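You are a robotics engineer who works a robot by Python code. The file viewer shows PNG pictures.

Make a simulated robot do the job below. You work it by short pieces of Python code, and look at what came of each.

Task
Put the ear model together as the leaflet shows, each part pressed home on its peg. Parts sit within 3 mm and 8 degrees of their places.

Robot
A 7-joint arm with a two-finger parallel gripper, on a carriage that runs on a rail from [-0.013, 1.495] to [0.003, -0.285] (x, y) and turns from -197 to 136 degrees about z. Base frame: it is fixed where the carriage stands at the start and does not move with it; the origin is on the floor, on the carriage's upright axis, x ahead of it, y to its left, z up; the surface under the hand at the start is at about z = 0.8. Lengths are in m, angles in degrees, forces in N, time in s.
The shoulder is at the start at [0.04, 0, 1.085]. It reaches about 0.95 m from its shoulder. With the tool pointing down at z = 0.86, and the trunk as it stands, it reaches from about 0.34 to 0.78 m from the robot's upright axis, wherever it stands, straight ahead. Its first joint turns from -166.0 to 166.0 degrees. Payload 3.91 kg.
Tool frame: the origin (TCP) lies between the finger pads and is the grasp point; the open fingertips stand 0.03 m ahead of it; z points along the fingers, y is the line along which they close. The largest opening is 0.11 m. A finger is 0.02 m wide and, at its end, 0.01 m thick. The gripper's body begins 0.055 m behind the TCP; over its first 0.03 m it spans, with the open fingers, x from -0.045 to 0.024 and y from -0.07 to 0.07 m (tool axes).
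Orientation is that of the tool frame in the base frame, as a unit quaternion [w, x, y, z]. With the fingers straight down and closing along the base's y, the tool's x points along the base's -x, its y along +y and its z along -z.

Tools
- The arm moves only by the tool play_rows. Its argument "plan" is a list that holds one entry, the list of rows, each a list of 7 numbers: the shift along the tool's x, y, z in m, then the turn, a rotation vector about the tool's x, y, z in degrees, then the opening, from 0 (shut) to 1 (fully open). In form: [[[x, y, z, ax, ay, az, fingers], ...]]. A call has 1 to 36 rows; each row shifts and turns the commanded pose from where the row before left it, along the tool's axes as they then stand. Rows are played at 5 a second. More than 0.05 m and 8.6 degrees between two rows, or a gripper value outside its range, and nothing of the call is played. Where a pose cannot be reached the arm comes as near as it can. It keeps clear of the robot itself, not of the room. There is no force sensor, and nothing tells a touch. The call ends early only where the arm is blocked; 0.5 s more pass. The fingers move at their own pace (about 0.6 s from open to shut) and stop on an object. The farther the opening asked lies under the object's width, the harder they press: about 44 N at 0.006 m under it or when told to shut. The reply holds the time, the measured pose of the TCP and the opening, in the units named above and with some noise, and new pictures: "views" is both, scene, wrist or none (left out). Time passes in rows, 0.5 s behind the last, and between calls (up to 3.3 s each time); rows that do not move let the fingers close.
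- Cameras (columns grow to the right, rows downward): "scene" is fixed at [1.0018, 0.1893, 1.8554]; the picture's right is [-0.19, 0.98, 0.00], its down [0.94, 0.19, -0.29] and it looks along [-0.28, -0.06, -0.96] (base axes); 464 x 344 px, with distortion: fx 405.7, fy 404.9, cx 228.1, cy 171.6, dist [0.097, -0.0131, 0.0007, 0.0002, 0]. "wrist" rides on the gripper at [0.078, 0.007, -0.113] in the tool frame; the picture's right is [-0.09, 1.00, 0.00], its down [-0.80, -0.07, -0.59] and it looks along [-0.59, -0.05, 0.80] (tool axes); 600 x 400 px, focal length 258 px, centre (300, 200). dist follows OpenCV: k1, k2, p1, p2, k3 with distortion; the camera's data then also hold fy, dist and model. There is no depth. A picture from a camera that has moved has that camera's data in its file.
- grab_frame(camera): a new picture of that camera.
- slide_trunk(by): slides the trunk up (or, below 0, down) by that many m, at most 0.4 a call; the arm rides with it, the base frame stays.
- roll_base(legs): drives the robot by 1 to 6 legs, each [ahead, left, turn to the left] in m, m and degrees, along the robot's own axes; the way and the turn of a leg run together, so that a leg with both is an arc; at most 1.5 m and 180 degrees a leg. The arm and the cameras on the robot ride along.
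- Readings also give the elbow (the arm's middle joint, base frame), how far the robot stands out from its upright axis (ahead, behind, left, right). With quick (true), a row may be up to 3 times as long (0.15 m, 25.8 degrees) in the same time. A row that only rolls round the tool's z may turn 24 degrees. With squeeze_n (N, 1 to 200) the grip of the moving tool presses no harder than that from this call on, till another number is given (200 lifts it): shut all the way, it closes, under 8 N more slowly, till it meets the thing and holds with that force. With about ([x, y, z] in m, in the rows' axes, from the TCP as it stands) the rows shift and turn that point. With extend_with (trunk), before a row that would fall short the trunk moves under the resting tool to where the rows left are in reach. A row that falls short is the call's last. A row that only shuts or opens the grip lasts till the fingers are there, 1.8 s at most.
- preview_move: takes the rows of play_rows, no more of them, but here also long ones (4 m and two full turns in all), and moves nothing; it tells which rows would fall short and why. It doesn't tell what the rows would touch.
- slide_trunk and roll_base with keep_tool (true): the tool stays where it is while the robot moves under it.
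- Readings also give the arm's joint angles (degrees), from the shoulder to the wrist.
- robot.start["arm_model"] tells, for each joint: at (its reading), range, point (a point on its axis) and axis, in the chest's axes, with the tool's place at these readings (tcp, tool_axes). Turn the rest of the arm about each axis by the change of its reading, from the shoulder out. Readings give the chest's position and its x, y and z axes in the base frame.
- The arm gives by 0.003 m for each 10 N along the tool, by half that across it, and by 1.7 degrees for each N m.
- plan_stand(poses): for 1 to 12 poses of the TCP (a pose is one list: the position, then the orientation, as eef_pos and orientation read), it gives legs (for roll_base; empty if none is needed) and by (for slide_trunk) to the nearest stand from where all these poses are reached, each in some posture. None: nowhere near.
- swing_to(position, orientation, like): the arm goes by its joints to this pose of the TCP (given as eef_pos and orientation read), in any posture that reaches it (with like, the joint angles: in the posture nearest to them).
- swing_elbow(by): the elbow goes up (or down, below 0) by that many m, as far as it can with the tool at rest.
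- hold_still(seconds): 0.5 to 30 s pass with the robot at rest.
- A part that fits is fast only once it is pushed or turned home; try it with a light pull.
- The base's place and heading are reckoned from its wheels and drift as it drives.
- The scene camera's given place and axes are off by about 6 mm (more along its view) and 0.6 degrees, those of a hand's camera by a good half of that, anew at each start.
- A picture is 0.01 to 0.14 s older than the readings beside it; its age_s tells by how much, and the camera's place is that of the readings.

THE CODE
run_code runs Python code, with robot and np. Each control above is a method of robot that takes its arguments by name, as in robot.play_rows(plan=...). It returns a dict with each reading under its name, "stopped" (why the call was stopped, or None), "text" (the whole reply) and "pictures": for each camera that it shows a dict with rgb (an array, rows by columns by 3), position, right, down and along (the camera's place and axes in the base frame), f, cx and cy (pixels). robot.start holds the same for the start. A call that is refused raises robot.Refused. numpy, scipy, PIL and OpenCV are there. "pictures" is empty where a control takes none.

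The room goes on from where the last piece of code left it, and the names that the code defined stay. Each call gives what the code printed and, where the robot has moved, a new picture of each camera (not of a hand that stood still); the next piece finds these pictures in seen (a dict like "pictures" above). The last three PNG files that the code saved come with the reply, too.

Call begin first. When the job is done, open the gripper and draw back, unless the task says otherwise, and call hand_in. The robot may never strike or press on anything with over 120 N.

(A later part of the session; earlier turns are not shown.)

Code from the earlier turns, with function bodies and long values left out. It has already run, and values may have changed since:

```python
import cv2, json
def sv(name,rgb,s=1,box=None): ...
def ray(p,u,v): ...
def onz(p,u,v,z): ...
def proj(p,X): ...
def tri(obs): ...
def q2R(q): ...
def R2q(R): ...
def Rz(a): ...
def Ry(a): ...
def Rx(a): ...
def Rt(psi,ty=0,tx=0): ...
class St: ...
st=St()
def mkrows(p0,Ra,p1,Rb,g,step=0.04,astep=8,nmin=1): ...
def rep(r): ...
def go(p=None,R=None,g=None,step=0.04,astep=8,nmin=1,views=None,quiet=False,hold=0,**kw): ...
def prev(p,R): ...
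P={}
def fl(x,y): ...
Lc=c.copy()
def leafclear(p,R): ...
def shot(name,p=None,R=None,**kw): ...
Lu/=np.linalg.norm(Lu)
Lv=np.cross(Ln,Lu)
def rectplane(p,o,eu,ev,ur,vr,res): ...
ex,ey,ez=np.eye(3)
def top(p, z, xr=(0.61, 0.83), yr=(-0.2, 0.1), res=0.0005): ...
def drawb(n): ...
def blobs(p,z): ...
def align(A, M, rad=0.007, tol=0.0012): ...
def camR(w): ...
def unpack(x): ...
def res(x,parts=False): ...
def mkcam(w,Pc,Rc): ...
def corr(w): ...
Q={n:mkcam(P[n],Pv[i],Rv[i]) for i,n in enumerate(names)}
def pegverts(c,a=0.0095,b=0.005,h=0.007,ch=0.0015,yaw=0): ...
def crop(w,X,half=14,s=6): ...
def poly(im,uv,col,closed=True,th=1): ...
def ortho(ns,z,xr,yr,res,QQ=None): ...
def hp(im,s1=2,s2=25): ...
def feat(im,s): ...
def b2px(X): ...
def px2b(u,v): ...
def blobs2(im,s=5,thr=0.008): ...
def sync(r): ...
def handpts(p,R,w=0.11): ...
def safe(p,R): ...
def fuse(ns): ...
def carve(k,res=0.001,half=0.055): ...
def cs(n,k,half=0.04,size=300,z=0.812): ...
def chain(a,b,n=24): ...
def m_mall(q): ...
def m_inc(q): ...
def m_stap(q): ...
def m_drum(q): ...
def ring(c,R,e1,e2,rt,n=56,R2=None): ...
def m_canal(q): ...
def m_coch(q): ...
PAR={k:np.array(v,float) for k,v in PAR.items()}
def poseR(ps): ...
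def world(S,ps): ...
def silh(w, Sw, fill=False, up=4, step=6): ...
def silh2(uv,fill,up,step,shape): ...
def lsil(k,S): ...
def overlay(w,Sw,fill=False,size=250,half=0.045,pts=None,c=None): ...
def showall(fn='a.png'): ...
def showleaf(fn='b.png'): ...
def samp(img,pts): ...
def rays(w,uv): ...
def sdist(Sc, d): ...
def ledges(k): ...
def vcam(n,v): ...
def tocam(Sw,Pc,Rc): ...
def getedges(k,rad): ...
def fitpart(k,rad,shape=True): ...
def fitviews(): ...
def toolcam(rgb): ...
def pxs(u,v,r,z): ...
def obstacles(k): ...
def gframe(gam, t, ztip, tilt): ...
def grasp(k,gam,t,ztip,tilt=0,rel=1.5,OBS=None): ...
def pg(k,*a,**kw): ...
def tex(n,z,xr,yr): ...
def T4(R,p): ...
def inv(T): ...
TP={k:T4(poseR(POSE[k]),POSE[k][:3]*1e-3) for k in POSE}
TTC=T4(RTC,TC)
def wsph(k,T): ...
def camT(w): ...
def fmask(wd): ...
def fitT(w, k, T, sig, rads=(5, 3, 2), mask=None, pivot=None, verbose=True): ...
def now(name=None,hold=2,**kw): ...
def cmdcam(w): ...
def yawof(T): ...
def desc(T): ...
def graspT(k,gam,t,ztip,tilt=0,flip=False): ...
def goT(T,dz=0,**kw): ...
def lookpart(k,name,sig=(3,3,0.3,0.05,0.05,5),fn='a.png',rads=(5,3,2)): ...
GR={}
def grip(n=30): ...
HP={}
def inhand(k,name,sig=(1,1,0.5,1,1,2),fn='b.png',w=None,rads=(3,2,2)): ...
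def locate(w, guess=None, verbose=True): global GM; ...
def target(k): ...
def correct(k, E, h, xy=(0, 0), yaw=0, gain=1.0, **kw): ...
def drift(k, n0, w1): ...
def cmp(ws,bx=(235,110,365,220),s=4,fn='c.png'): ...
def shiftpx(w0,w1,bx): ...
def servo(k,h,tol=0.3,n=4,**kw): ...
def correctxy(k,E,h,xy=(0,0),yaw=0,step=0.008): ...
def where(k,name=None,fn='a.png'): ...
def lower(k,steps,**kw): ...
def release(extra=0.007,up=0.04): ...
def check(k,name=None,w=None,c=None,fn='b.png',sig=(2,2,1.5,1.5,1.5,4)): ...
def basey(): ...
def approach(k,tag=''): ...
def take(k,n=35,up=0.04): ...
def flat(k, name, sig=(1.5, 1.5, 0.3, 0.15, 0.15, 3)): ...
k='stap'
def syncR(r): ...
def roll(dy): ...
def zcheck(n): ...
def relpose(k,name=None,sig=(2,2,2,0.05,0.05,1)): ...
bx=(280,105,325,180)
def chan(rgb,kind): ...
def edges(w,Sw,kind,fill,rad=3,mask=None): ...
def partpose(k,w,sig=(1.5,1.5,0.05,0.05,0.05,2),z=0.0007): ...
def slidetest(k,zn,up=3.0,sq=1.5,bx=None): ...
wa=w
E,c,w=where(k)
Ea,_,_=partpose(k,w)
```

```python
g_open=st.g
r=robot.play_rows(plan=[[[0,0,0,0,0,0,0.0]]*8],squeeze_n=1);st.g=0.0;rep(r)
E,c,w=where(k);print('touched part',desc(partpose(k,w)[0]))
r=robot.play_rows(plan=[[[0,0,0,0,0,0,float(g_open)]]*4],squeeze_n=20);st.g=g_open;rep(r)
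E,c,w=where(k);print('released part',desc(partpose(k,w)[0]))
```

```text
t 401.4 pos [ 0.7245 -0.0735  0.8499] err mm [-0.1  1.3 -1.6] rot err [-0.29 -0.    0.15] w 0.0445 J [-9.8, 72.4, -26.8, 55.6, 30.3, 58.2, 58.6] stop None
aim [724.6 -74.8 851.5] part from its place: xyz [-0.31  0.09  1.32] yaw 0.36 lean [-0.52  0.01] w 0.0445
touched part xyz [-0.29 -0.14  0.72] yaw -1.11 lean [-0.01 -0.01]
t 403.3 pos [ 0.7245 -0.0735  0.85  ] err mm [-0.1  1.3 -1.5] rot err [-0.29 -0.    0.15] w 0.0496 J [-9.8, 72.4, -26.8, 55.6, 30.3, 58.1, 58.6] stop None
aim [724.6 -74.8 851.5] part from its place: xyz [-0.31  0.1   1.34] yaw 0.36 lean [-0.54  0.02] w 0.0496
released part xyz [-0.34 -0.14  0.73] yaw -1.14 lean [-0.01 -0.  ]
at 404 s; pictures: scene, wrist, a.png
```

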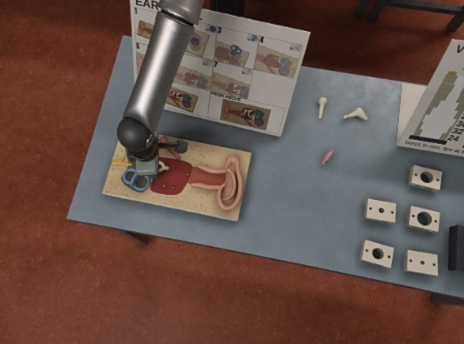

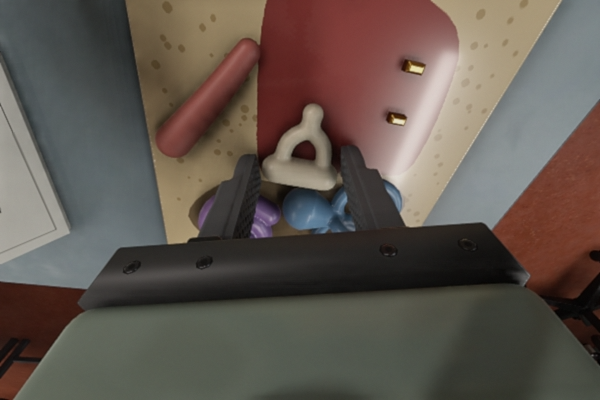

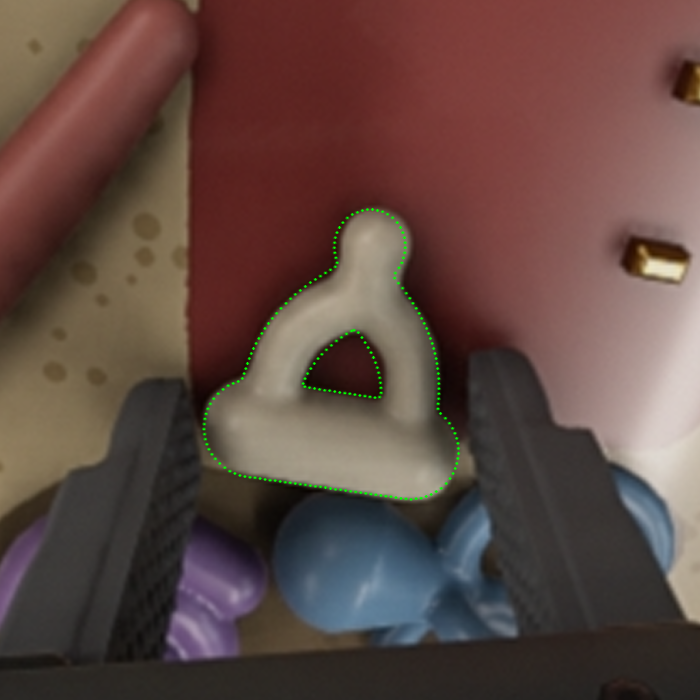

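```python
go(st.p+[0,0,0.012],step=0.004,quiet=True);go(st.p+[0,0,0.04],step=0.02,quiet=True)
w=now('stap_done',quiet=True);Ea,c,e=partpose(k,w);print('stap',desc(Ea))
sv('b.png',overlay(c,wsph(k,target(k)@Ea),False,600,0.06))
k='drum';GR[k]=graspT(k,77.8,0,0.7);G,Wd=GR[k];Tg=TP[k]@G;print(desc(Tg),Wd,safe(Tg[:3,3],Tg[:3,:3]))
go([0.66,basey(),0.94],Rt(-26),g=(Wd+0.02)/0.11)
roll(0.37-basey())
goT(Tg,0.045)
TP[k],c=lookpart(k,'drum_h',sig=(5,5,0.3,0.05,0.05,5),rads=(7,4,2));zcheck('drum_h')
```

```text
stap xyz [-0.27 -0.14  0.71] yaw -1.14 lean [-0.01 -0.01]
xyz [603.21 374.74 831.5 ] yaw 153.87 lean [-0.  0.] 0.01726938498469714 (np.float64(0.054), np.float64(0.801))
t 408.6 pos [ 0.6601 -0.0451  0.9393] err mm [ 0.1  2.3 -0.7] rot err [-0.11  0.03  0.23] w 0.0369 J [-11.9, 52.6, -19.1, 78.9, 19.3, 51.7, 13.5] stop None
base [0.0002, 0.3767, -0.2] elbow [0.358, 0.4312, 1.3396] [-0.582, 0.008]
t 411.6 pos [0.6567 0.3749 0.9393] err mm [ 0.   0.  -0.4] rot err [0. 0. 0.] w 0.0369 J [-11.9, 52.7, -19.1, 78.8, 19.3, 51.8, 13.7] stop None
t 412.8 pos [0.6034 0.3755 0.8756] err mm [ 0.2  0.8 -0.9] rot err [ 0.11 -0.03  0.11] w 0.0369 J [-11.8, 52.6, -16.6, 91.7, 21.1, 38.8, 10.6] stop None
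t 413.5 pos [0.6035 0.3753 0.8757] err mm [ 0.3  0.6 -0.8] rot err [0.03 0.11 0.11] w 0.0369 J [-11.8, 52.6, -16.6, 91.7, 21.1, 38.9, 10.7] stop None
drum n 98 med 0.17 shift [-0.52 -0.83  0.18  0.    0.   -0.16] sd [0.11 0.07 0.26 0.05 0.05 0.17]
xyz [602.63 373.79 800.98] yaw -14.09 lean [0. 0.]
z reading-aim -0.8  camdata-aim 0.2
at 414 s; pictures: scene, wrist, b.png, a.png
```

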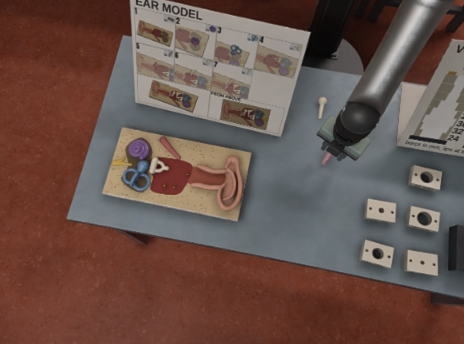

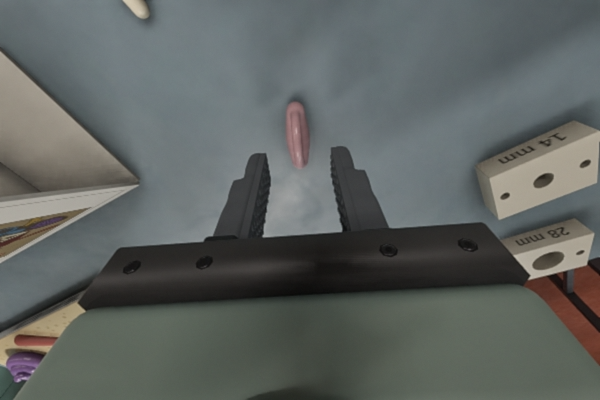

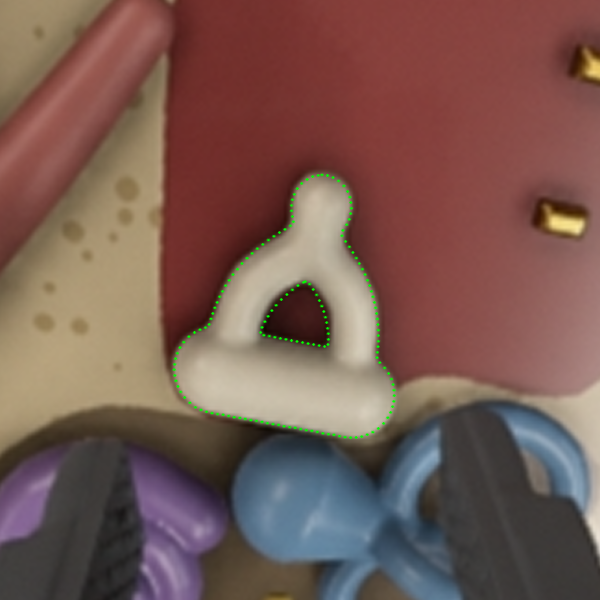

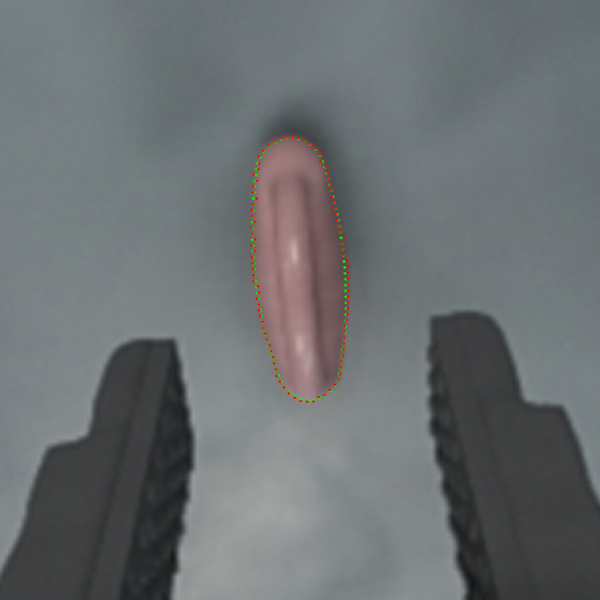

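```python
e_=Rz(-13.93-12.2)@ex;n_=np.cross(ez,e_);o=np.array([0.60315,0.37463,0.8]);tl=[]
for n in ['q7','q6','p0','q1','q0','p8']:
    w=Q[n];side=np.sign((w['position']-o)@n_);d=w['position']-o
    im=rectplane(w,o,e_*side,ez,(-0.032,0.032),(0.04,-0.014),0.00013);im=np.clip(im*1.35,0,255).astype(np.uint8).copy()
    cv2.putText(im,'%s side %d el %d'%(n,side,np.degrees(np.arctan2(d[2],abs(d@n_)))),(5,20),0,0.7,(255,255,0),2);tl.append(im)
sv('a.png',np.vstack([np.hstack(tl[:3]),np.hstack(tl[3:])]))
a=rectplane(P['sp0'],Lc,Lu,Lv,(-0.245,-0.165),(0.135,0.055),0.00011);b=rectplane(P['sp0'],Lc,Lu,Lv,(-0.18,-0.12),(0.135,0.055),0.00011)
sv('b.png',np.clip(np.hstack([a,b])*1.5,0,255))
```

```text
at 414 s; pictures: a.png, b.png
```

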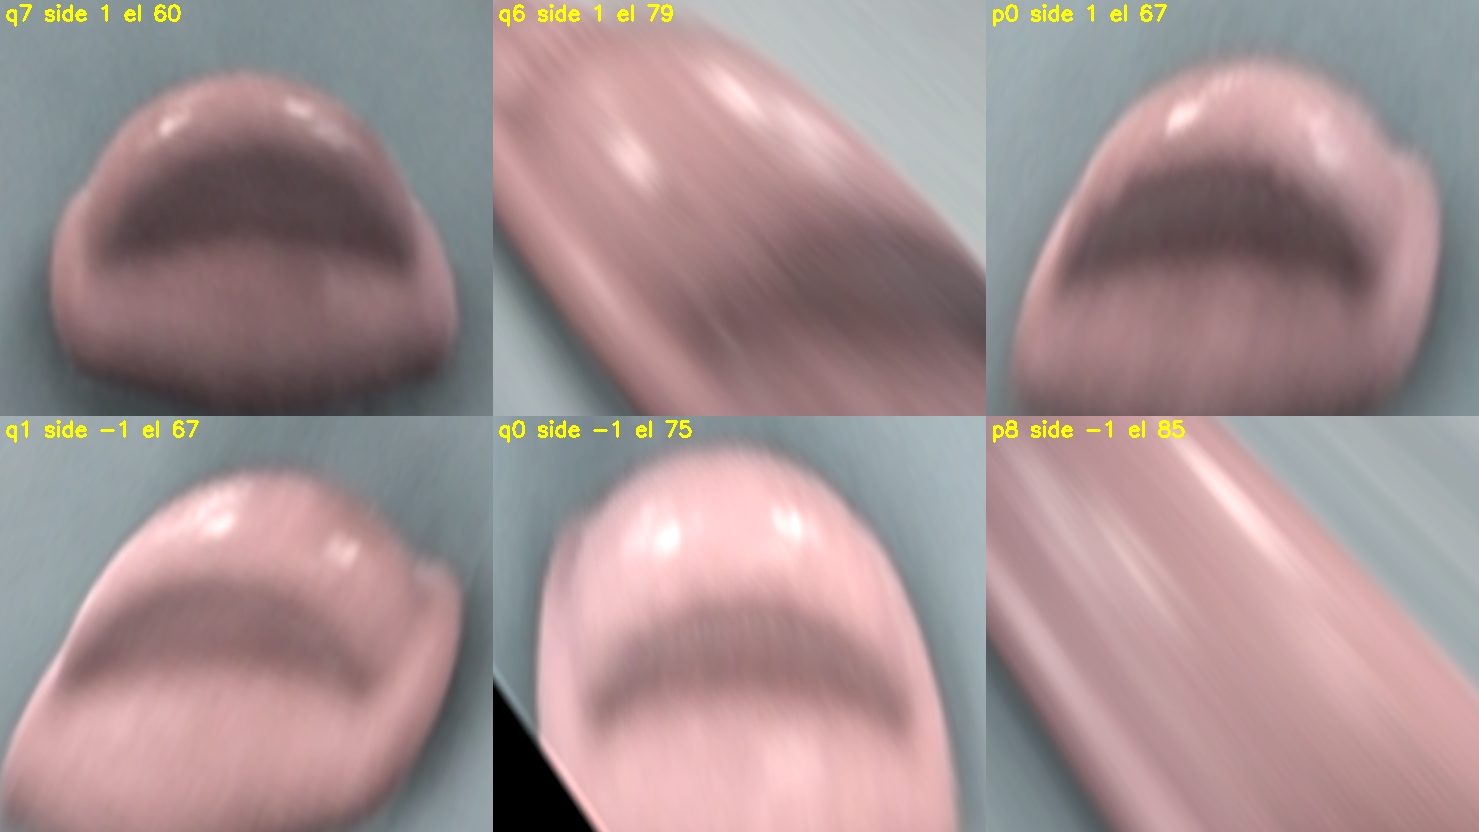

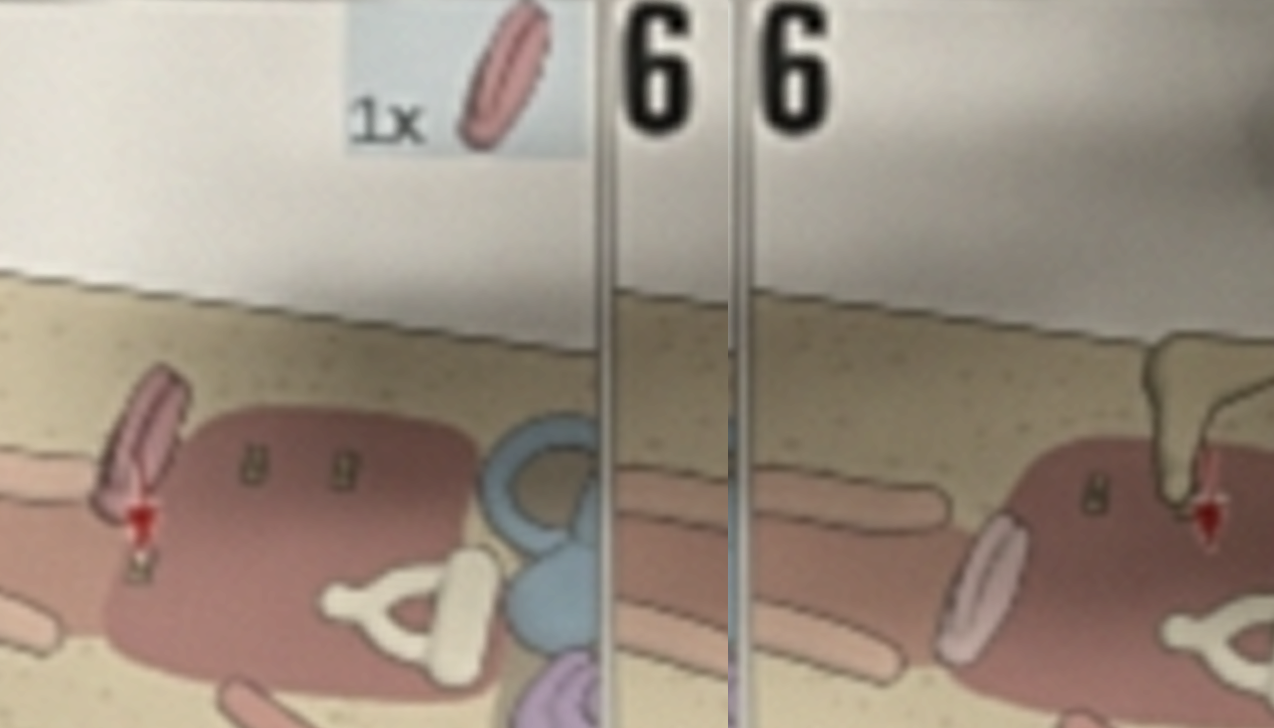

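```python
GR[k]=graspT(k,77.8,0,0.5)
c=approach(k);zcheck('drum_h2');zcheck('drum_h3')
```

```text
t 415.2 pos [0.603  0.3742 0.8437] err mm [0.3 0.3 0.2] rot err [0.03 0.11 0.28] w 0.0369 J [-10.9, 56.1, -15.4, 90.9, 21.9, 36.1, 10.0] stop None
drum n 110 med 0.14 shift [-0.19  0.55 -0.05  0.    0.   -0.02] sd [0.12 0.07 0.23 0.05 0.05 0.16]
xyz [602.44 374.35 800.93] yaw -14.11 lean [0. 0.]
t 417.0 pos [0.6036 0.375  0.8302] err mm [ 1.1  0.5 -1.2] rot err [0.02 0.11 0.29] w 0.0369 J [-10.6, 57.5, -14.9, 90.3, 22.1, 35.1, 10.0] stop None
drum n 115 med 0.11 shift [-0.08 -0.48  0.11  0.    0.   -0.16] sd [0.12 0.08 0.22 0.05 0.05 0.15]
xyz [602.37 373.87 801.05] yaw -14.27 lean [0.   0.01]
hand in part frame xyz [-0.02  0.61 30.39] yaw 167.96 lean [ 0.12 -0.03] 
wanted             xyz [ 0.03  0.12 30.5 ] yaw 167.80 lean [-0.  0.]
z reading-aim 0.2  camdata-aim 1.2
z reading-aim -1.2  camdata-aim 0.1
at 417 s; pictures: scene, wrist, a.png
```

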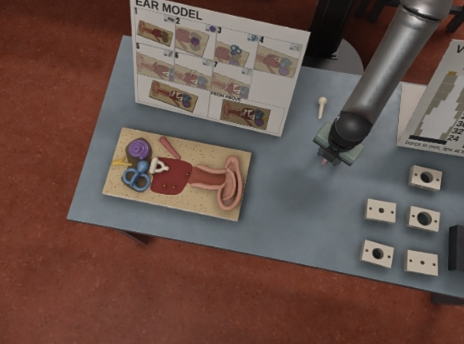

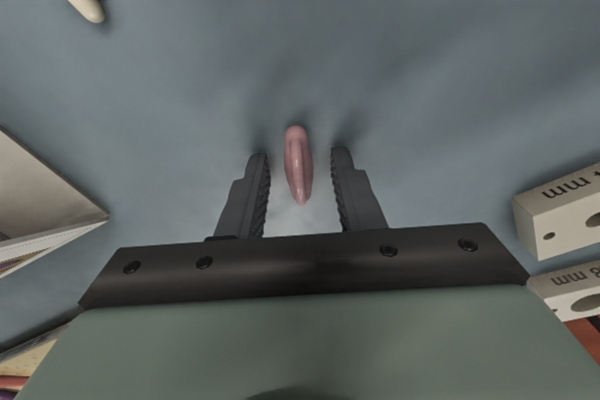

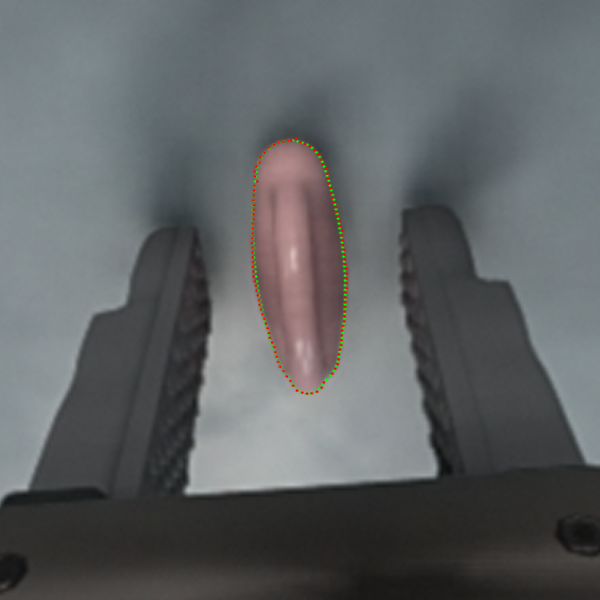

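```python
def take2(k,n,bx,tag=''):
    grip(n)
    T1,c=lookpart(k,k+'_g'+tag,sig=(3,3,0.3,0.3,0.3,5));HP[k]=TTC@inv(camT(c))@T1;print(desc(inv(HP[k])))
    go(st.p+[0,0,0.004],step=0.002,quiet=True)
    w=now(k+'_l3');print(shiftpx(P[k+'_g'+tag],w,bx))
    robot.hold_still(seconds=3);w2=now(k+'_l4');print(shiftpx(w,w2,bx))
    cmp([P[k+'_g'+tag],w2],(215,85,385,215),4.5)
bx=(283,120,315,210)
take2(k,20,bx)
```

```text
t 419.0 pos [0.6036 0.375  0.8302] err mm [ 1.1  0.5 -1.2] rot err [-0.11  0.02 -0.04] w 0.0165 J [-10.7, 57.5, -15.0, 90.3, 22.2, 35.1, 10.3] stop None
t 419.7 pos [0.6036 0.375  0.8302] err mm [ 1.1  0.5 -1.2] rot err [-0.11  0.02 -0.04] w 0.0165 J [-10.7, 57.5, -15.0, 90.3, 22.2, 35.1, 10.3] stop None
drum n 62 med 0.10 shift [ 0.24  0.55 -0.22  0.11  0.06  0.87] sd [0.14 0.09 0.24 0.28 0.28 0.17]
xyz [602.6  374.42 800.83] yaw -13.40 lean [0.11 0.07]
xyz [-0.16  0.07 30.6 ] yaw 167.09 lean [0.13 0.04]
t 421.4 pos [0.6033 0.3747 0.8351] err mm [ 0.8  0.2 -0.3] rot err [-0.11  0.02 -0.04] w 0.0165 J [-10.7, 57.0, -15.1, 90.7, 22.1, 35.3, 10.3] stop None
(0.988, array([-0.01, -0.12], dtype=float32))
t 425.1 pos [0.6033 0.3747 0.8351] err mm [ 0.8  0.2 -0.3] rot err [-0.11  0.02 -0.04] w 0.0165 J [-10.7, 57.0, -15.1, 90.7, 22.1, 35.3, 10.3] stop None
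(0.997, array([ 0.01, -0.  ], dtype=float32))
at 425 s; pictures: scene, wrist, a.png, c.png
```

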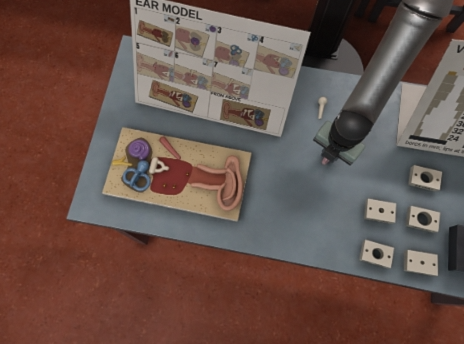

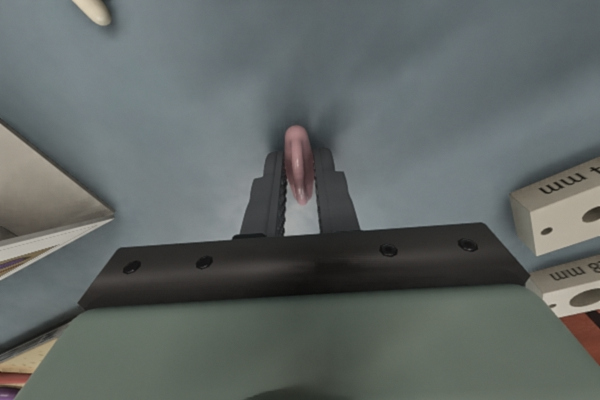

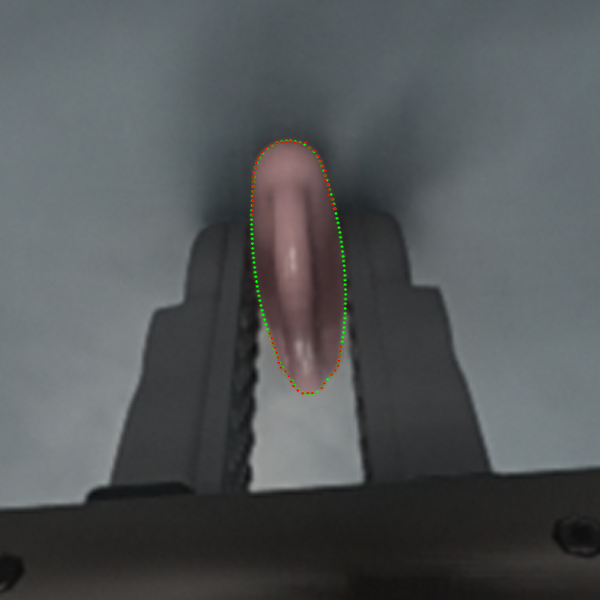

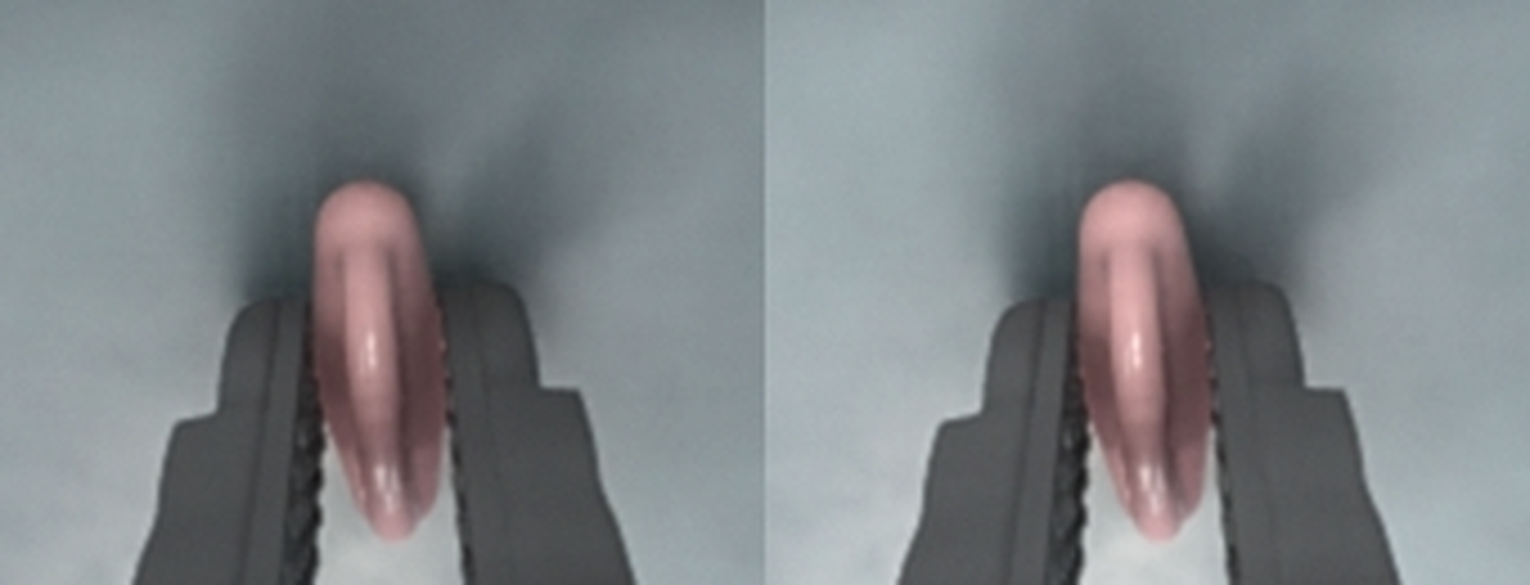

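```python
def servo(k,h,tol=0.35,n=4,xy=(-0.1,-0.1)):
    for i in range(n):
        E,c,w=where(k)
        if np.hypot(*(E[:2,3]*1e3-xy))<tol and abs(E[2,3]-h)<0.001 and abs(yawof(E))<0.5: break
        if i==n-1: break
        correctxy(k,E,h,xy=xy)
    return E,c,w
def carry(k,by,x=0.67,z=0.92):
    go(st.p+[0,0,0.03],step=0.01,quiet=True)
    Tpl=target(k)@inv(HP[k]);print(desc(Tpl))
    go([st.p[0],st.p[1],z],step=0.025,quiet=True)
    go([x,st.p[1],z],step=0.025,quiet=True)
    go(None,Tpl[:3,:3])
    roll(by-basey())
    E,c,w=where(k);return E,c,w
E,c,w=carry(k,0.01)
r=correct(k,E,0.03,xy=(-0.4,-0.1),step=0.02);print(r['elbow'])
E,c,w=servo(k,0.0095,xy=(-0.4,-0.1));locate(w);print(shiftpx(P['drum_l4'],w,bx),st.last['elbow'])
```

```text
xyz [729.64  16.57 849.92] yaw 167.09 lean [0.13 0.04]
t 429.3 pos [0.6713 0.3747 0.9193] err mm [ 1.3  0.2 -0.7] rot err [0.02 0.16 0.16] w 0.0165 J [-8.8, 55.8, -14.6, 74.8, 15.4, 51.4, 3.2] stop None
base [-0.0024, 0.0083, 0.2] elbow [0.3712, 0.0459, 1.3219] [-0.582, 0.008]
t 432.3 pos [0.6739 0.0042 0.9192] err mm [ 0.   0.  -0.5] rot err [0. 0. 0.] w 0.0165 J [-8.8, 55.8, -14.7, 74.8, 15.4, 51.4, 3.3] stop None
aim [673.9   4.2 919.7] part from its place: xyz [-56.09 -10.75  68.52] yaw 0.08 lean [0.   0.06] w 0.0165
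t 434.3 pos [0.7284 0.016  0.8816] err mm [-1.2  1.1  0.4] rot err [0.   0.06 0.08] w 0.0165 J [-7.5, 68.3, -14.2, 55.0, 15.4, 58.4, 6.6] stop None
[0.4025, 0.0413, 1.244]
aim [729.6  14.9 881.2] part from its place: xyz [-0.69  1.06 30.13] yaw 0.09 lean [0.01 0.08] w 0.0165
aim [729.8  13.7 860.5] part from its place: xyz [ 0.63 -0.35  9.31] yaw 0.09 lean [0.02 0.09] w 0.0165
aim [728.8  13.9 860.7] part from its place: xyz [-0.33 -0.55  9.25] yaw 0.09 lean [0.02 0.08] w 0.0165
aim [728.7  14.4 861. ] part from its place: xyz [-0.32 -0.57  9.24] yaw 0.08 lean [0.02 0.08] w 0.0165
located with 58 of 61 med px 0.04 sd [0.08 0.04 0.05 0.24 0.47 0.13] vs data mm [-0.4  0.  -0.5]
(0.876, array([-0.15, -0.64], dtype=float32)) [0.4079, 0.0422, 1.2287]
at 439 s; pictures: scene, wrist, a.png
```

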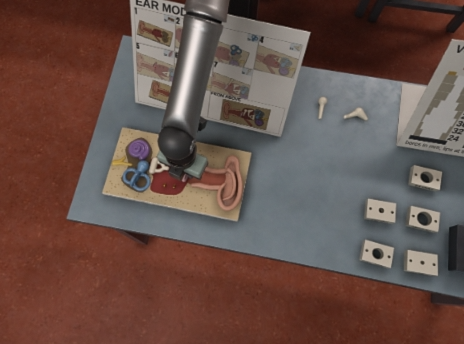

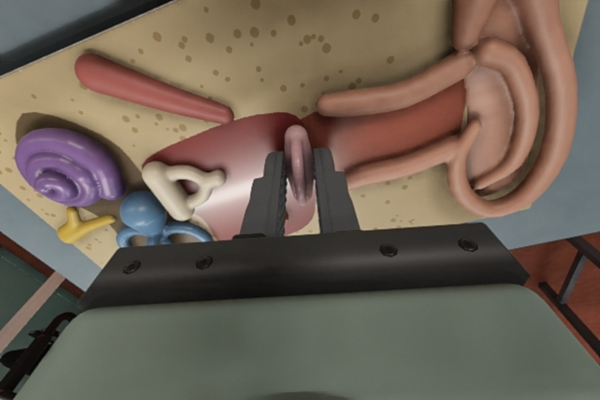

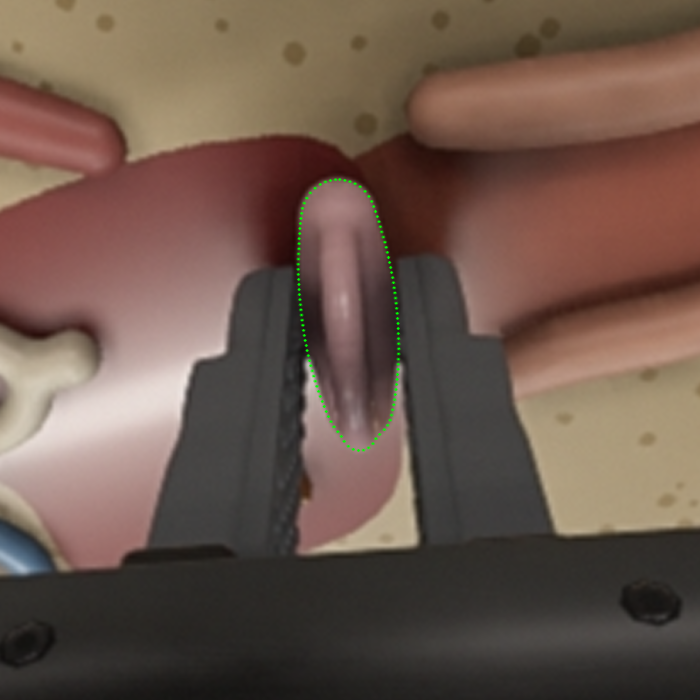

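```python
wa=w
for s in [3,2,2,1.2,0.7,0.7,0.7,0.7]:
    E,c,w=lower(k,[s]);print('   ',shiftpx(wa,w,bx))
```

```text
aim [728.7  14.4 858. ] part from its place: xyz [-0.38 -0.12  6.7 ] yaw 0.09 lean [0.01 0.09] w 0.0165
    (0.993, array([-0.02,  0.13], dtype=float32))
aim [728.7  14.4 856. ] part from its place: xyz [-0.58 -0.12  4.52] yaw 0.10 lean [0.02 0.06] w 0.0165
    (0.983, array([-0.03,  0.33], dtype=float32))
aim [728.7  14.4 854. ] part from its place: xyz [-0.56 -0.12  2.99] yaw 0.09 lean [0.02 0.07] w 0.0165
    (0.975, array([0.02, 0.43], dtype=float32))
aim [728.7  14.4 852.8] part from its place: xyz [-0.6  -0.13  2.43] yaw 0.10 lean [ 0.03 -0.13] w 0.0165
    (0.97, array([0.  , 0.45], dtype=float32))
aim [728.7  14.4 852.1] part from its place: xyz [-0.58 -0.11  0.85] yaw 0.09 lean [0.02 0.08] w 0.0165
    (0.959, array([0.  , 0.54], dtype=float32))
aim [728.7  14.4 851.4] part from its place: xyz [-0.56 -0.11  0.18] yaw 0.09 lean [0.01 0.05] w 0.0165
    (0.953, array([0.02, 0.59], dtype=float32))
aim [728.7  14.4 850.7] part from its place: xyz [-0.56 -0.12  0.19] yaw 0.09 lean [0.01 0.05] w 0.0165
    (0.951, array([0.02, 0.58], dtype=float32))
aim [728.7  14.4 850. ] part from its place: xyz [-0.58 -0.11  0.21] yaw 0.09 lean [ 0.03 -0.12] w 0.0165
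    (0.95, array([0.03, 0.66], dtype=float32))
at 448 s; pictures: scene, wrist, a.png
```

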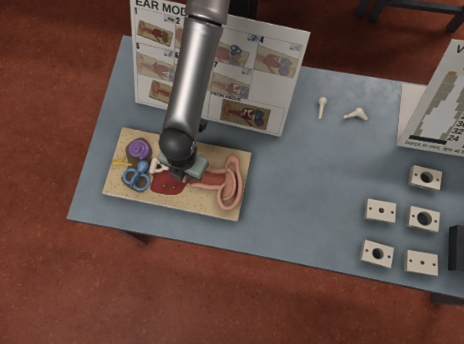

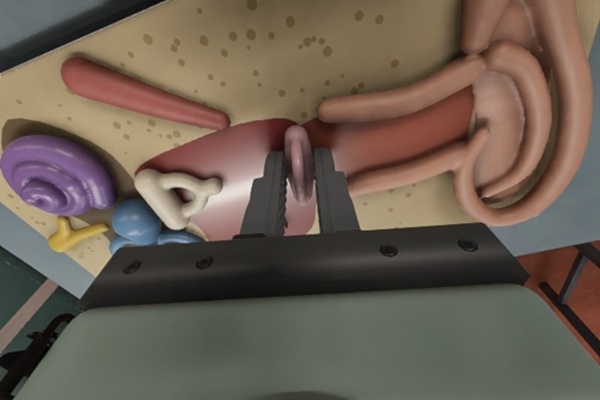

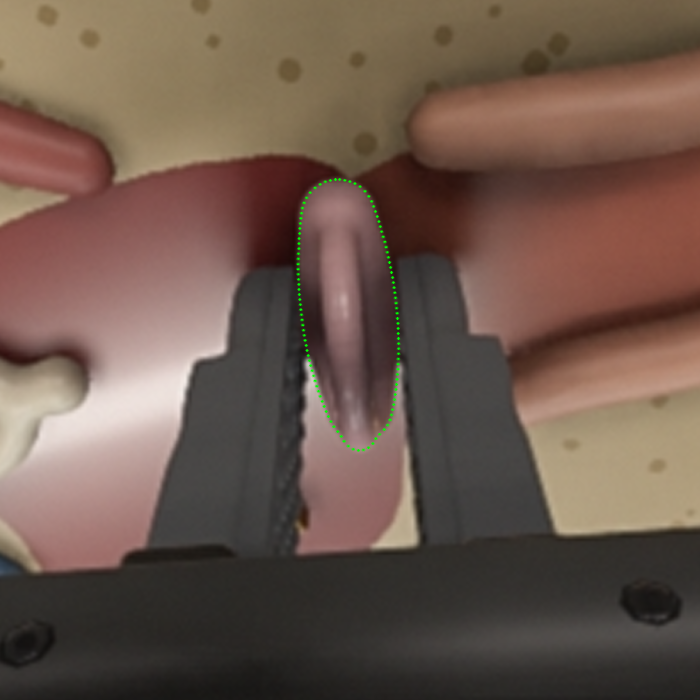

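```python
wa=w
for s in [0.7,0.7,1.0]:
    E,c,w=lower(k,[s]);print('   ',shiftpx(wa,w,bx))
```

```text
aim [728.7  14.4 849.3] part from its place: xyz [-0.56 -0.11  0.17] yaw 0.09 lean [0.01 0.01] w 0.0165
    (0.999, array([-0.02, -0.01], dtype=float32))
aim [728.7  14.4 848.6] part from its place: xyz [-0.57 -0.1   0.18] yaw 0.09 lean [0.01 0.01] w 0.0165
    (0.997, array([-0.03, -0.04], dtype=float32))
aim [728.7  14.4 847.6] part from its place: xyz [-0.56 -0.1   0.17] yaw 0.05 lean [-0.02 -0.21] w 0.0163
    (0.995, array([0.02, 0.03], dtype=float32))
at 451 s; pictures: scene, wrist, a.png
```

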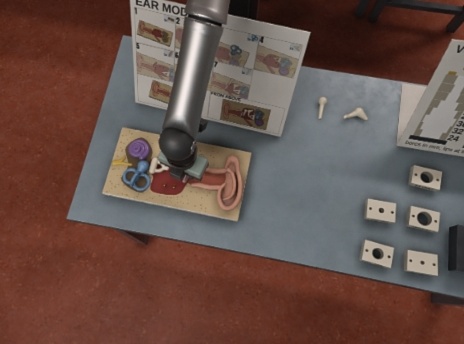

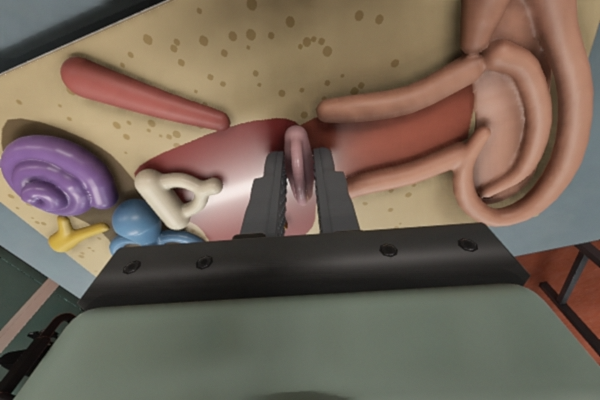

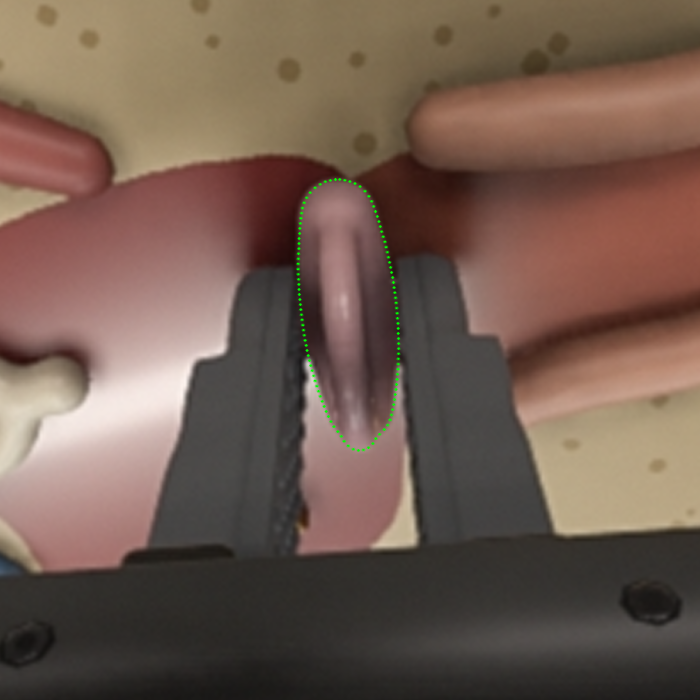

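```python
go(np.r_[st.p[:2],0.8513],step=0.002,quiet=True);E,c,w=where(k);wa=w
def wiggle(k,d,bx):
    p0=st.p.copy();d=np.r_[d,0]*1e-3
    for s in (1,-1,0):
        go(p0+s*d,quiet=True);E,c,w=where(k);print('   ',shiftpx(wa,w,bx))
    return E,c,w
E,c,w=wiggle(k,[0,1.1],bx)
```

```text
aim [728.7  14.4 851.3] part from its place: xyz [-0.58 -0.12  0.18] yaw 0.05 lean [-0.02 -0.13] w 0.0163
aim [728.7  15.5 851.3] part from its place: xyz [-0.57  0.33  0.19] yaw 0.03 lean [-0.13  0.03] w 0.0163
    (0.996, array([-0.05,  0.07], dtype=float32))
aim [728.7  13.3 851.3] part from its place: xyz [-0.6  -0.09  0.27] yaw 0.08 lean [ 0.05 -0.09] w 0.0163
    (0.998, array([-0.03,  0.  ], dtype=float32))
aim [728.7  14.4 851.3] part from its place: xyz [-0.56 -0.11  0.22] yaw 0.05 lean [-0.04  0.03] w 0.0163
    (0.998, array([-0.02, -0.01], dtype=float32))
at 455 s; pictures: scene, wrist, a.png
```

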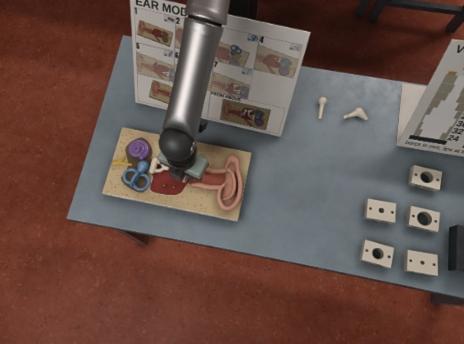

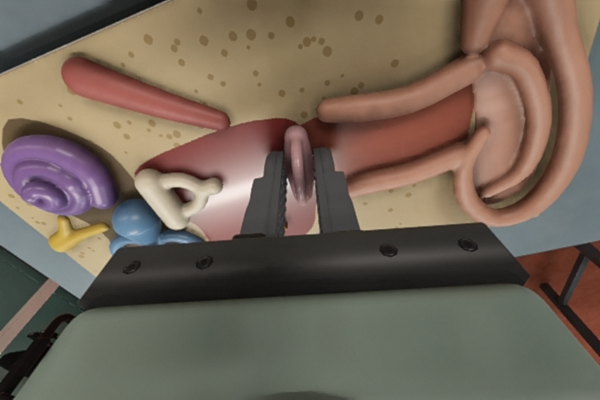

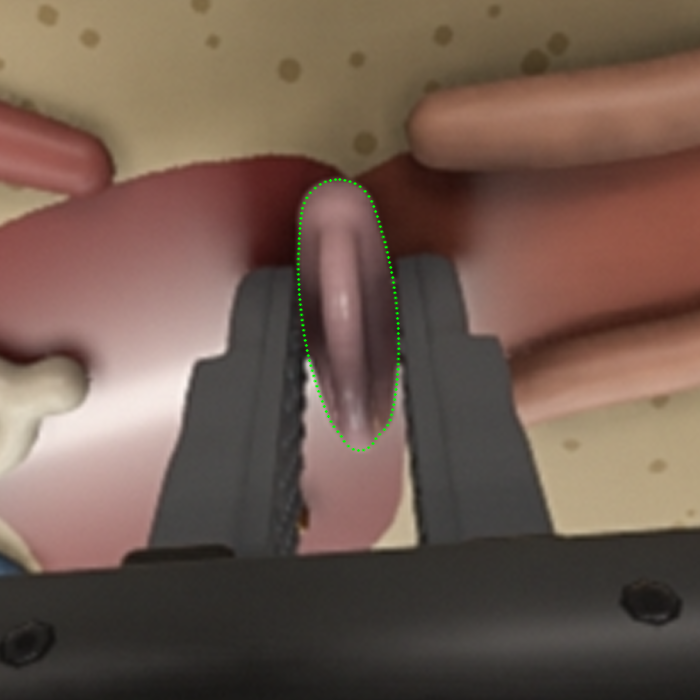

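```python
grip(30)
E,c,w=lower(k,[-4,-7])
E,c,w=servo(k,0.0095,tol=0.25,n=5,xy=(-0.65,0.1))
wa=w
for s in [3,2,2,1.2,1,1,1.5,1.5,1.5]:
    E,c,w=lower(k,[s]);print('   ',shiftpx(wa,w,bx))
```

```text
t 456.2 pos [0.7282 0.0156 0.8517] err mm [-0.5  1.2  0.4] rot err [0.   0.06 0.08] w 0.0162 J [-7.1, 71.2, -13.8, 53.9, 15.5, 56.4, 6.6] stop None
aim [728.7  14.4 855.3] part from its place: xyz [-0.54 -0.09  3.97] yaw 0.05 lean [-0.03  0.05] w 0.0162
aim [728.7  14.4 862.3] part from its place: xyz [-1.44 -0.36 10.2 ] yaw 0.05 lean [-0.04  0.07] w 0.0162
aim [728.7  14.4 862.3] part from its place: xyz [-1.44 -0.34 10.22] yaw 0.05 lean [-0.04  0.07] w 0.0162
aim [729.5  14.8 861.6] part from its place: xyz [-0.46 -0.16 10.18] yaw 0.05 lean [-0.03  0.06] w 0.0162
aim [729.3  15.1 860.9] part from its place: xyz [-0.49  0.22  9.67] yaw 0.05 lean [-0.04  0.04] w 0.0162
aim [729.3  15.1 857.9] part from its place: xyz [-0.46  0.22  6.49] yaw 0.06 lean [-0.04  0.04] w 0.0162
    (0.992, array([-0.03,  0.16], dtype=float32))
aim [729.3  15.1 855.9] part from its place: xyz [-0.45  0.22  4.39] yaw 0.06 lean [-0.04  0.05] w 0.0162
    (0.984, array([-0.01,  0.32], dtype=float32))
aim [729.3  15.1 853.9] part from its place: xyz [-0.51  0.3   2.57] yaw 0.04 lean [-0.08  0.06] w 0.0162
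    (0.968, array([-0.  ,  0.43], dtype=float32))
aim [729.3  15.1 852.7] part from its place: xyz [-0.53  0.29  1.52] yaw 0.05 lean [-0.04  0.04] w 0.0162
    (0.96, array([-0.01,  0.52], dtype=float32))
aim [729.3  15.1 851.7] part from its place: xyz [-0.53  0.29  0.48] yaw 0.05 lean [-0.04  0.05] w 0.0162
    (0.951, array([-0.02,  0.55], dtype=float32))
aim [729.3  15.1 850.7] part from its place: xyz [-0.52  0.27  0.13] yaw 0.05 lean [-0.05  0.04] w 0.0162
    (0.945, array([0.  , 0.56], dtype=float32))
aim [729.3  15.1 849.2] part from its place: xyz [-0.52  0.28  0.15] yaw 0.06 lean [-0.04  0.02] w 0.0162
    (0.945, array([0.01, 0.59], dtype=float32))
aim [729.3  15.1 847.7] part from its place: xyz [-0.47  0.27  0.11] yaw 0.05 lean [-0.05 -0.  ] w 0.0162
    (0.946, array([-0.02,  0.6 ], dtype=float32))
aim [729.3  15.1 846.2] part from its place: xyz [-0.42  0.27  0.11] yaw 0.06 lean [-0.05 -0.04] w 0.0162
    (0.946, array([-0.02,  0.61], dtype=float32))
at 473 s; pictures: scene, wrist, a.png
```

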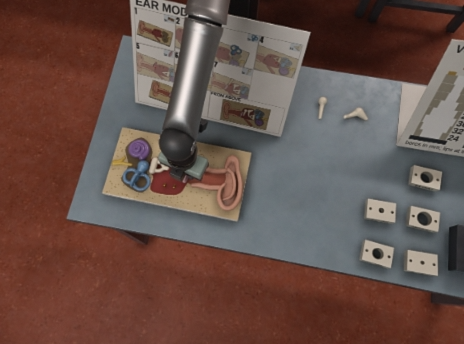

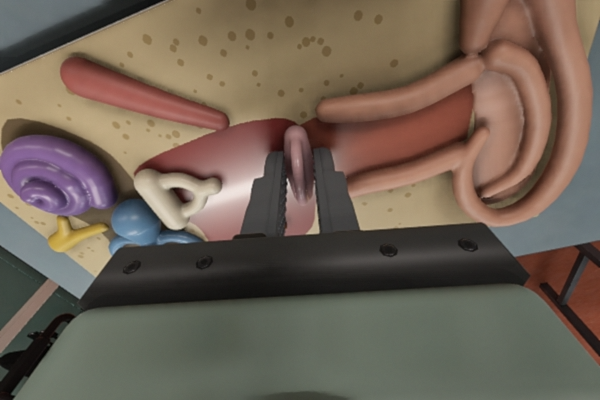

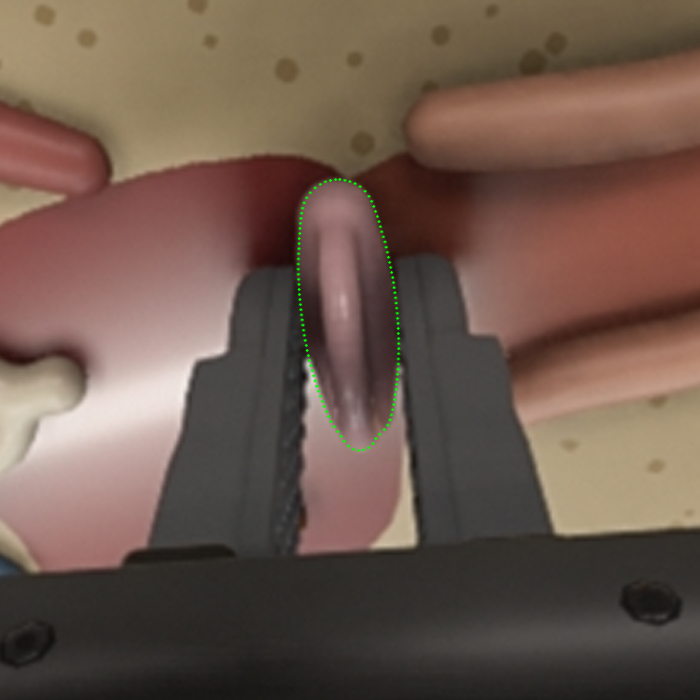

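```python
go(np.r_[st.p[:2],0.8515],step=0.002,quiet=True);go(st.p+[0,0,0.012],step=0.003,quiet=True)
go([0.69,0.016,0.92],step=0.02)
psi0=yawof(T4(st.R,st.p))-180
r=go(None,Rz(90)@st.R);r=go(None,Rz(90)@st.R);print(r['elbow'])
HP_a=HP[k].copy()
# the same shape, taken the other way round about its own centre
cc=np.array([PAR[k][0],PAR[k][1],0])*1e-3
HP[k]=HP_a@T4(np.eye(3),cc)@T4(Rz(180),[0,0,0])@T4(np.eye(3),-cc)
E,c,w=where(k)
r=correct(k,E,0.03,xy=(-0.4,-0.1),step=0.02);print(r['elbow'])
E,c,w=servo(k,0.0095,xy=(-0.6,-0.2));locate(w);print(st.last['elbow'])
```

```text
t 476.8 pos [0.6901 0.0173 0.9203] err mm [0.1 1.3 0.3] rot err [0.   0.06 0.08] w 0.0162 J [-9.0, 58.0, -14.0, 69.8, 14.5, 53.9, 5.6] stop None
t 479.5 pos [0.6897 0.0178 0.9181] err mm [-0.3  1.8 -1.9] rot err [-0.18  0.05  0.28] w 0.0162 J [1.7, 57.4, 5.2, 69.8, -5.6, 53.0, -72.9] stop None
t 482.3 pos [0.69   0.0179 0.9182] err mm [ 0.   1.9 -1.8] rot err [-0.   -0.06  0.2 ] w 0.0162 J [12.6, 60.0, 25.2, 69.6, -26.3, 55.9, -151.1] stop None
[0.3808, -0.0551, 1.2972]
aim [690.  16. 920.] part from its place: xyz [-40.27   1.53  68.61] yaw -0.06 lean [0.02 0.01] w 0.0162
t 484.0 pos [0.7311 0.0159 0.8824] err mm [1.2 1.5 1. ] rot err [ 0.16  0.17 -0.09] w 0.0162 J [9.8, 70.0, 24.7, 54.4, -26.7, 60.3, -154.0] stop None
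[0.4054, -0.0438, 1.2363]
aim [729.9  14.4 881.4] part from its place: xyz [-0.17  0.07 30.14] yaw -0.07 lean [ 0.01 -0.01] w 0.0162
aim [729.4  14.1 860.7] part from its place: xyz [-0.16 -0.2   9.18] yaw -0.08 lean [ 0.   -0.03] w 0.0162
aim [729.   14.1 861.1] part from its place: xyz [-1.12 -0.41  9.18] yaw -0.08 lean [ 0.02 -0.03] w 0.0162
aim [729.5  14.3 861.4] part from its place: xyz [-0.6   0.07  9.16] yaw -0.08 lean [-0.01 -0.06] w 0.0162
located with 48 of 49 med px 0.04 sd [0.13 0.08 0.07 0.51 0.82 0.13] vs data mm [-1.1  1.  -0.4]
[0.408, -0.0455, 1.2219]
at 489 s; pictures: scene, wrist, a.png
```

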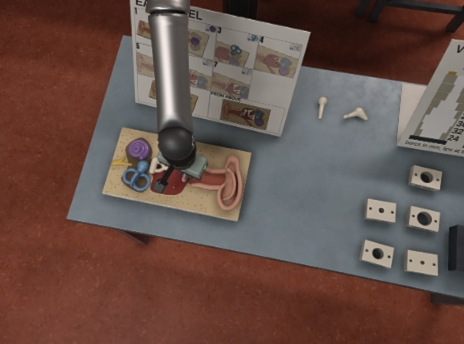

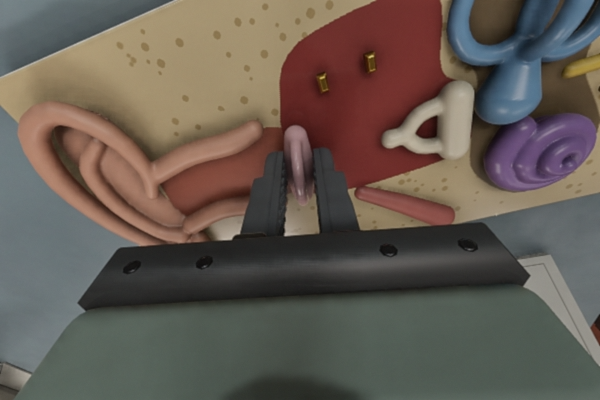

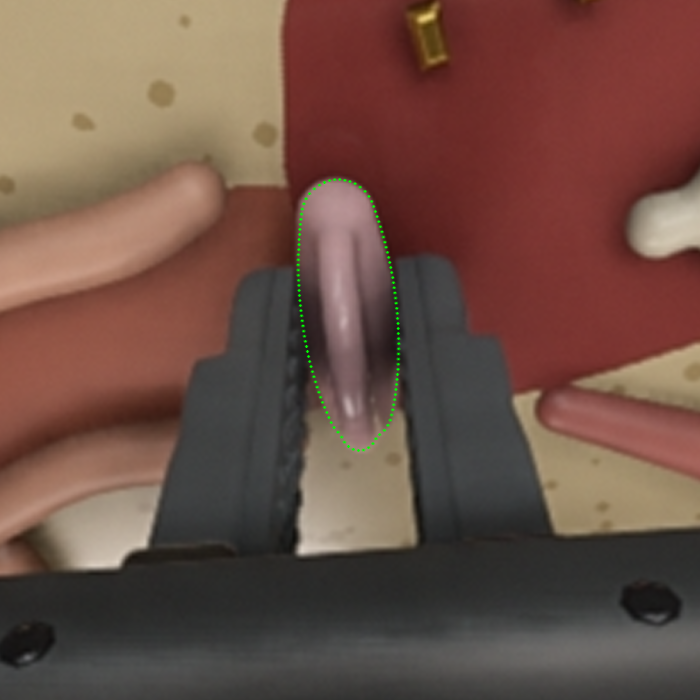

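```python
wa=w
for s in [3,2,2,1.2,1,1,1.2,1.2]:
    E,c,w=lower(k,[s]);print('   ',shiftpx(wa,w,bx))
```

```text
aim [729.5  14.3 858.4] part from its place: xyz [-0.62  0.03  6.94] yaw -0.08 lean [-0.01 -0.05] w 0.0162
    (0.991, array([-0.02,  0.14], dtype=float32))
aim [729.5  14.3 856.4] part from its place: xyz [-0.68  0.03  5.28] yaw -0.08 lean [-0.01 -0.04] w 0.0162
    (0.98, array([-0.01,  0.25], dtype=float32))
aim [729.5  14.3 854.4] part from its place: xyz [-0.7   0.    3.68] yaw -0.09 lean [ 0.01 -0.03] w 0.0162
    (0.976, array([-0.03,  0.22], dtype=float32))
aim [729.5  14.3 853.2] part from its place: xyz [-0.7  -0.01  1.62] yaw -0.08 lean [-0.01 -0.06] w 0.0162
    (0.966, array([-0.05,  0.32], dtype=float32))
aim [729.5  14.3 852.2] part from its place: xyz [-0.69 -0.01  0.57] yaw -0.08 lean [-0.   -0.04] w 0.0162
    (0.961, array([-0.07,  0.23], dtype=float32))
aim [729.5  14.3 851.2] part from its place: xyz [-0.51  0.15  0.36] yaw -0.09 lean [ 0.03 -0.09] w 0.0162
    (0.956, array([-0.08,  0.28], dtype=float32))
aim [729.5  14.3 850. ] part from its place: xyz [-0.51  0.15  0.33] yaw -0.09 lean [ 0.01 -0.08] w 0.0162
    (0.956, array([-0.06,  0.26], dtype=float32))
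aim [729.5  14.3 848.8] part from its place: xyz [-0.5   0.15  0.34] yaw -0.11 lean [ 0.02 -0.07] w 0.0162
    (0.958, array([-0.09,  0.27], dtype=float32))
at 499 s; pictures: scene, wrist, a.png
```

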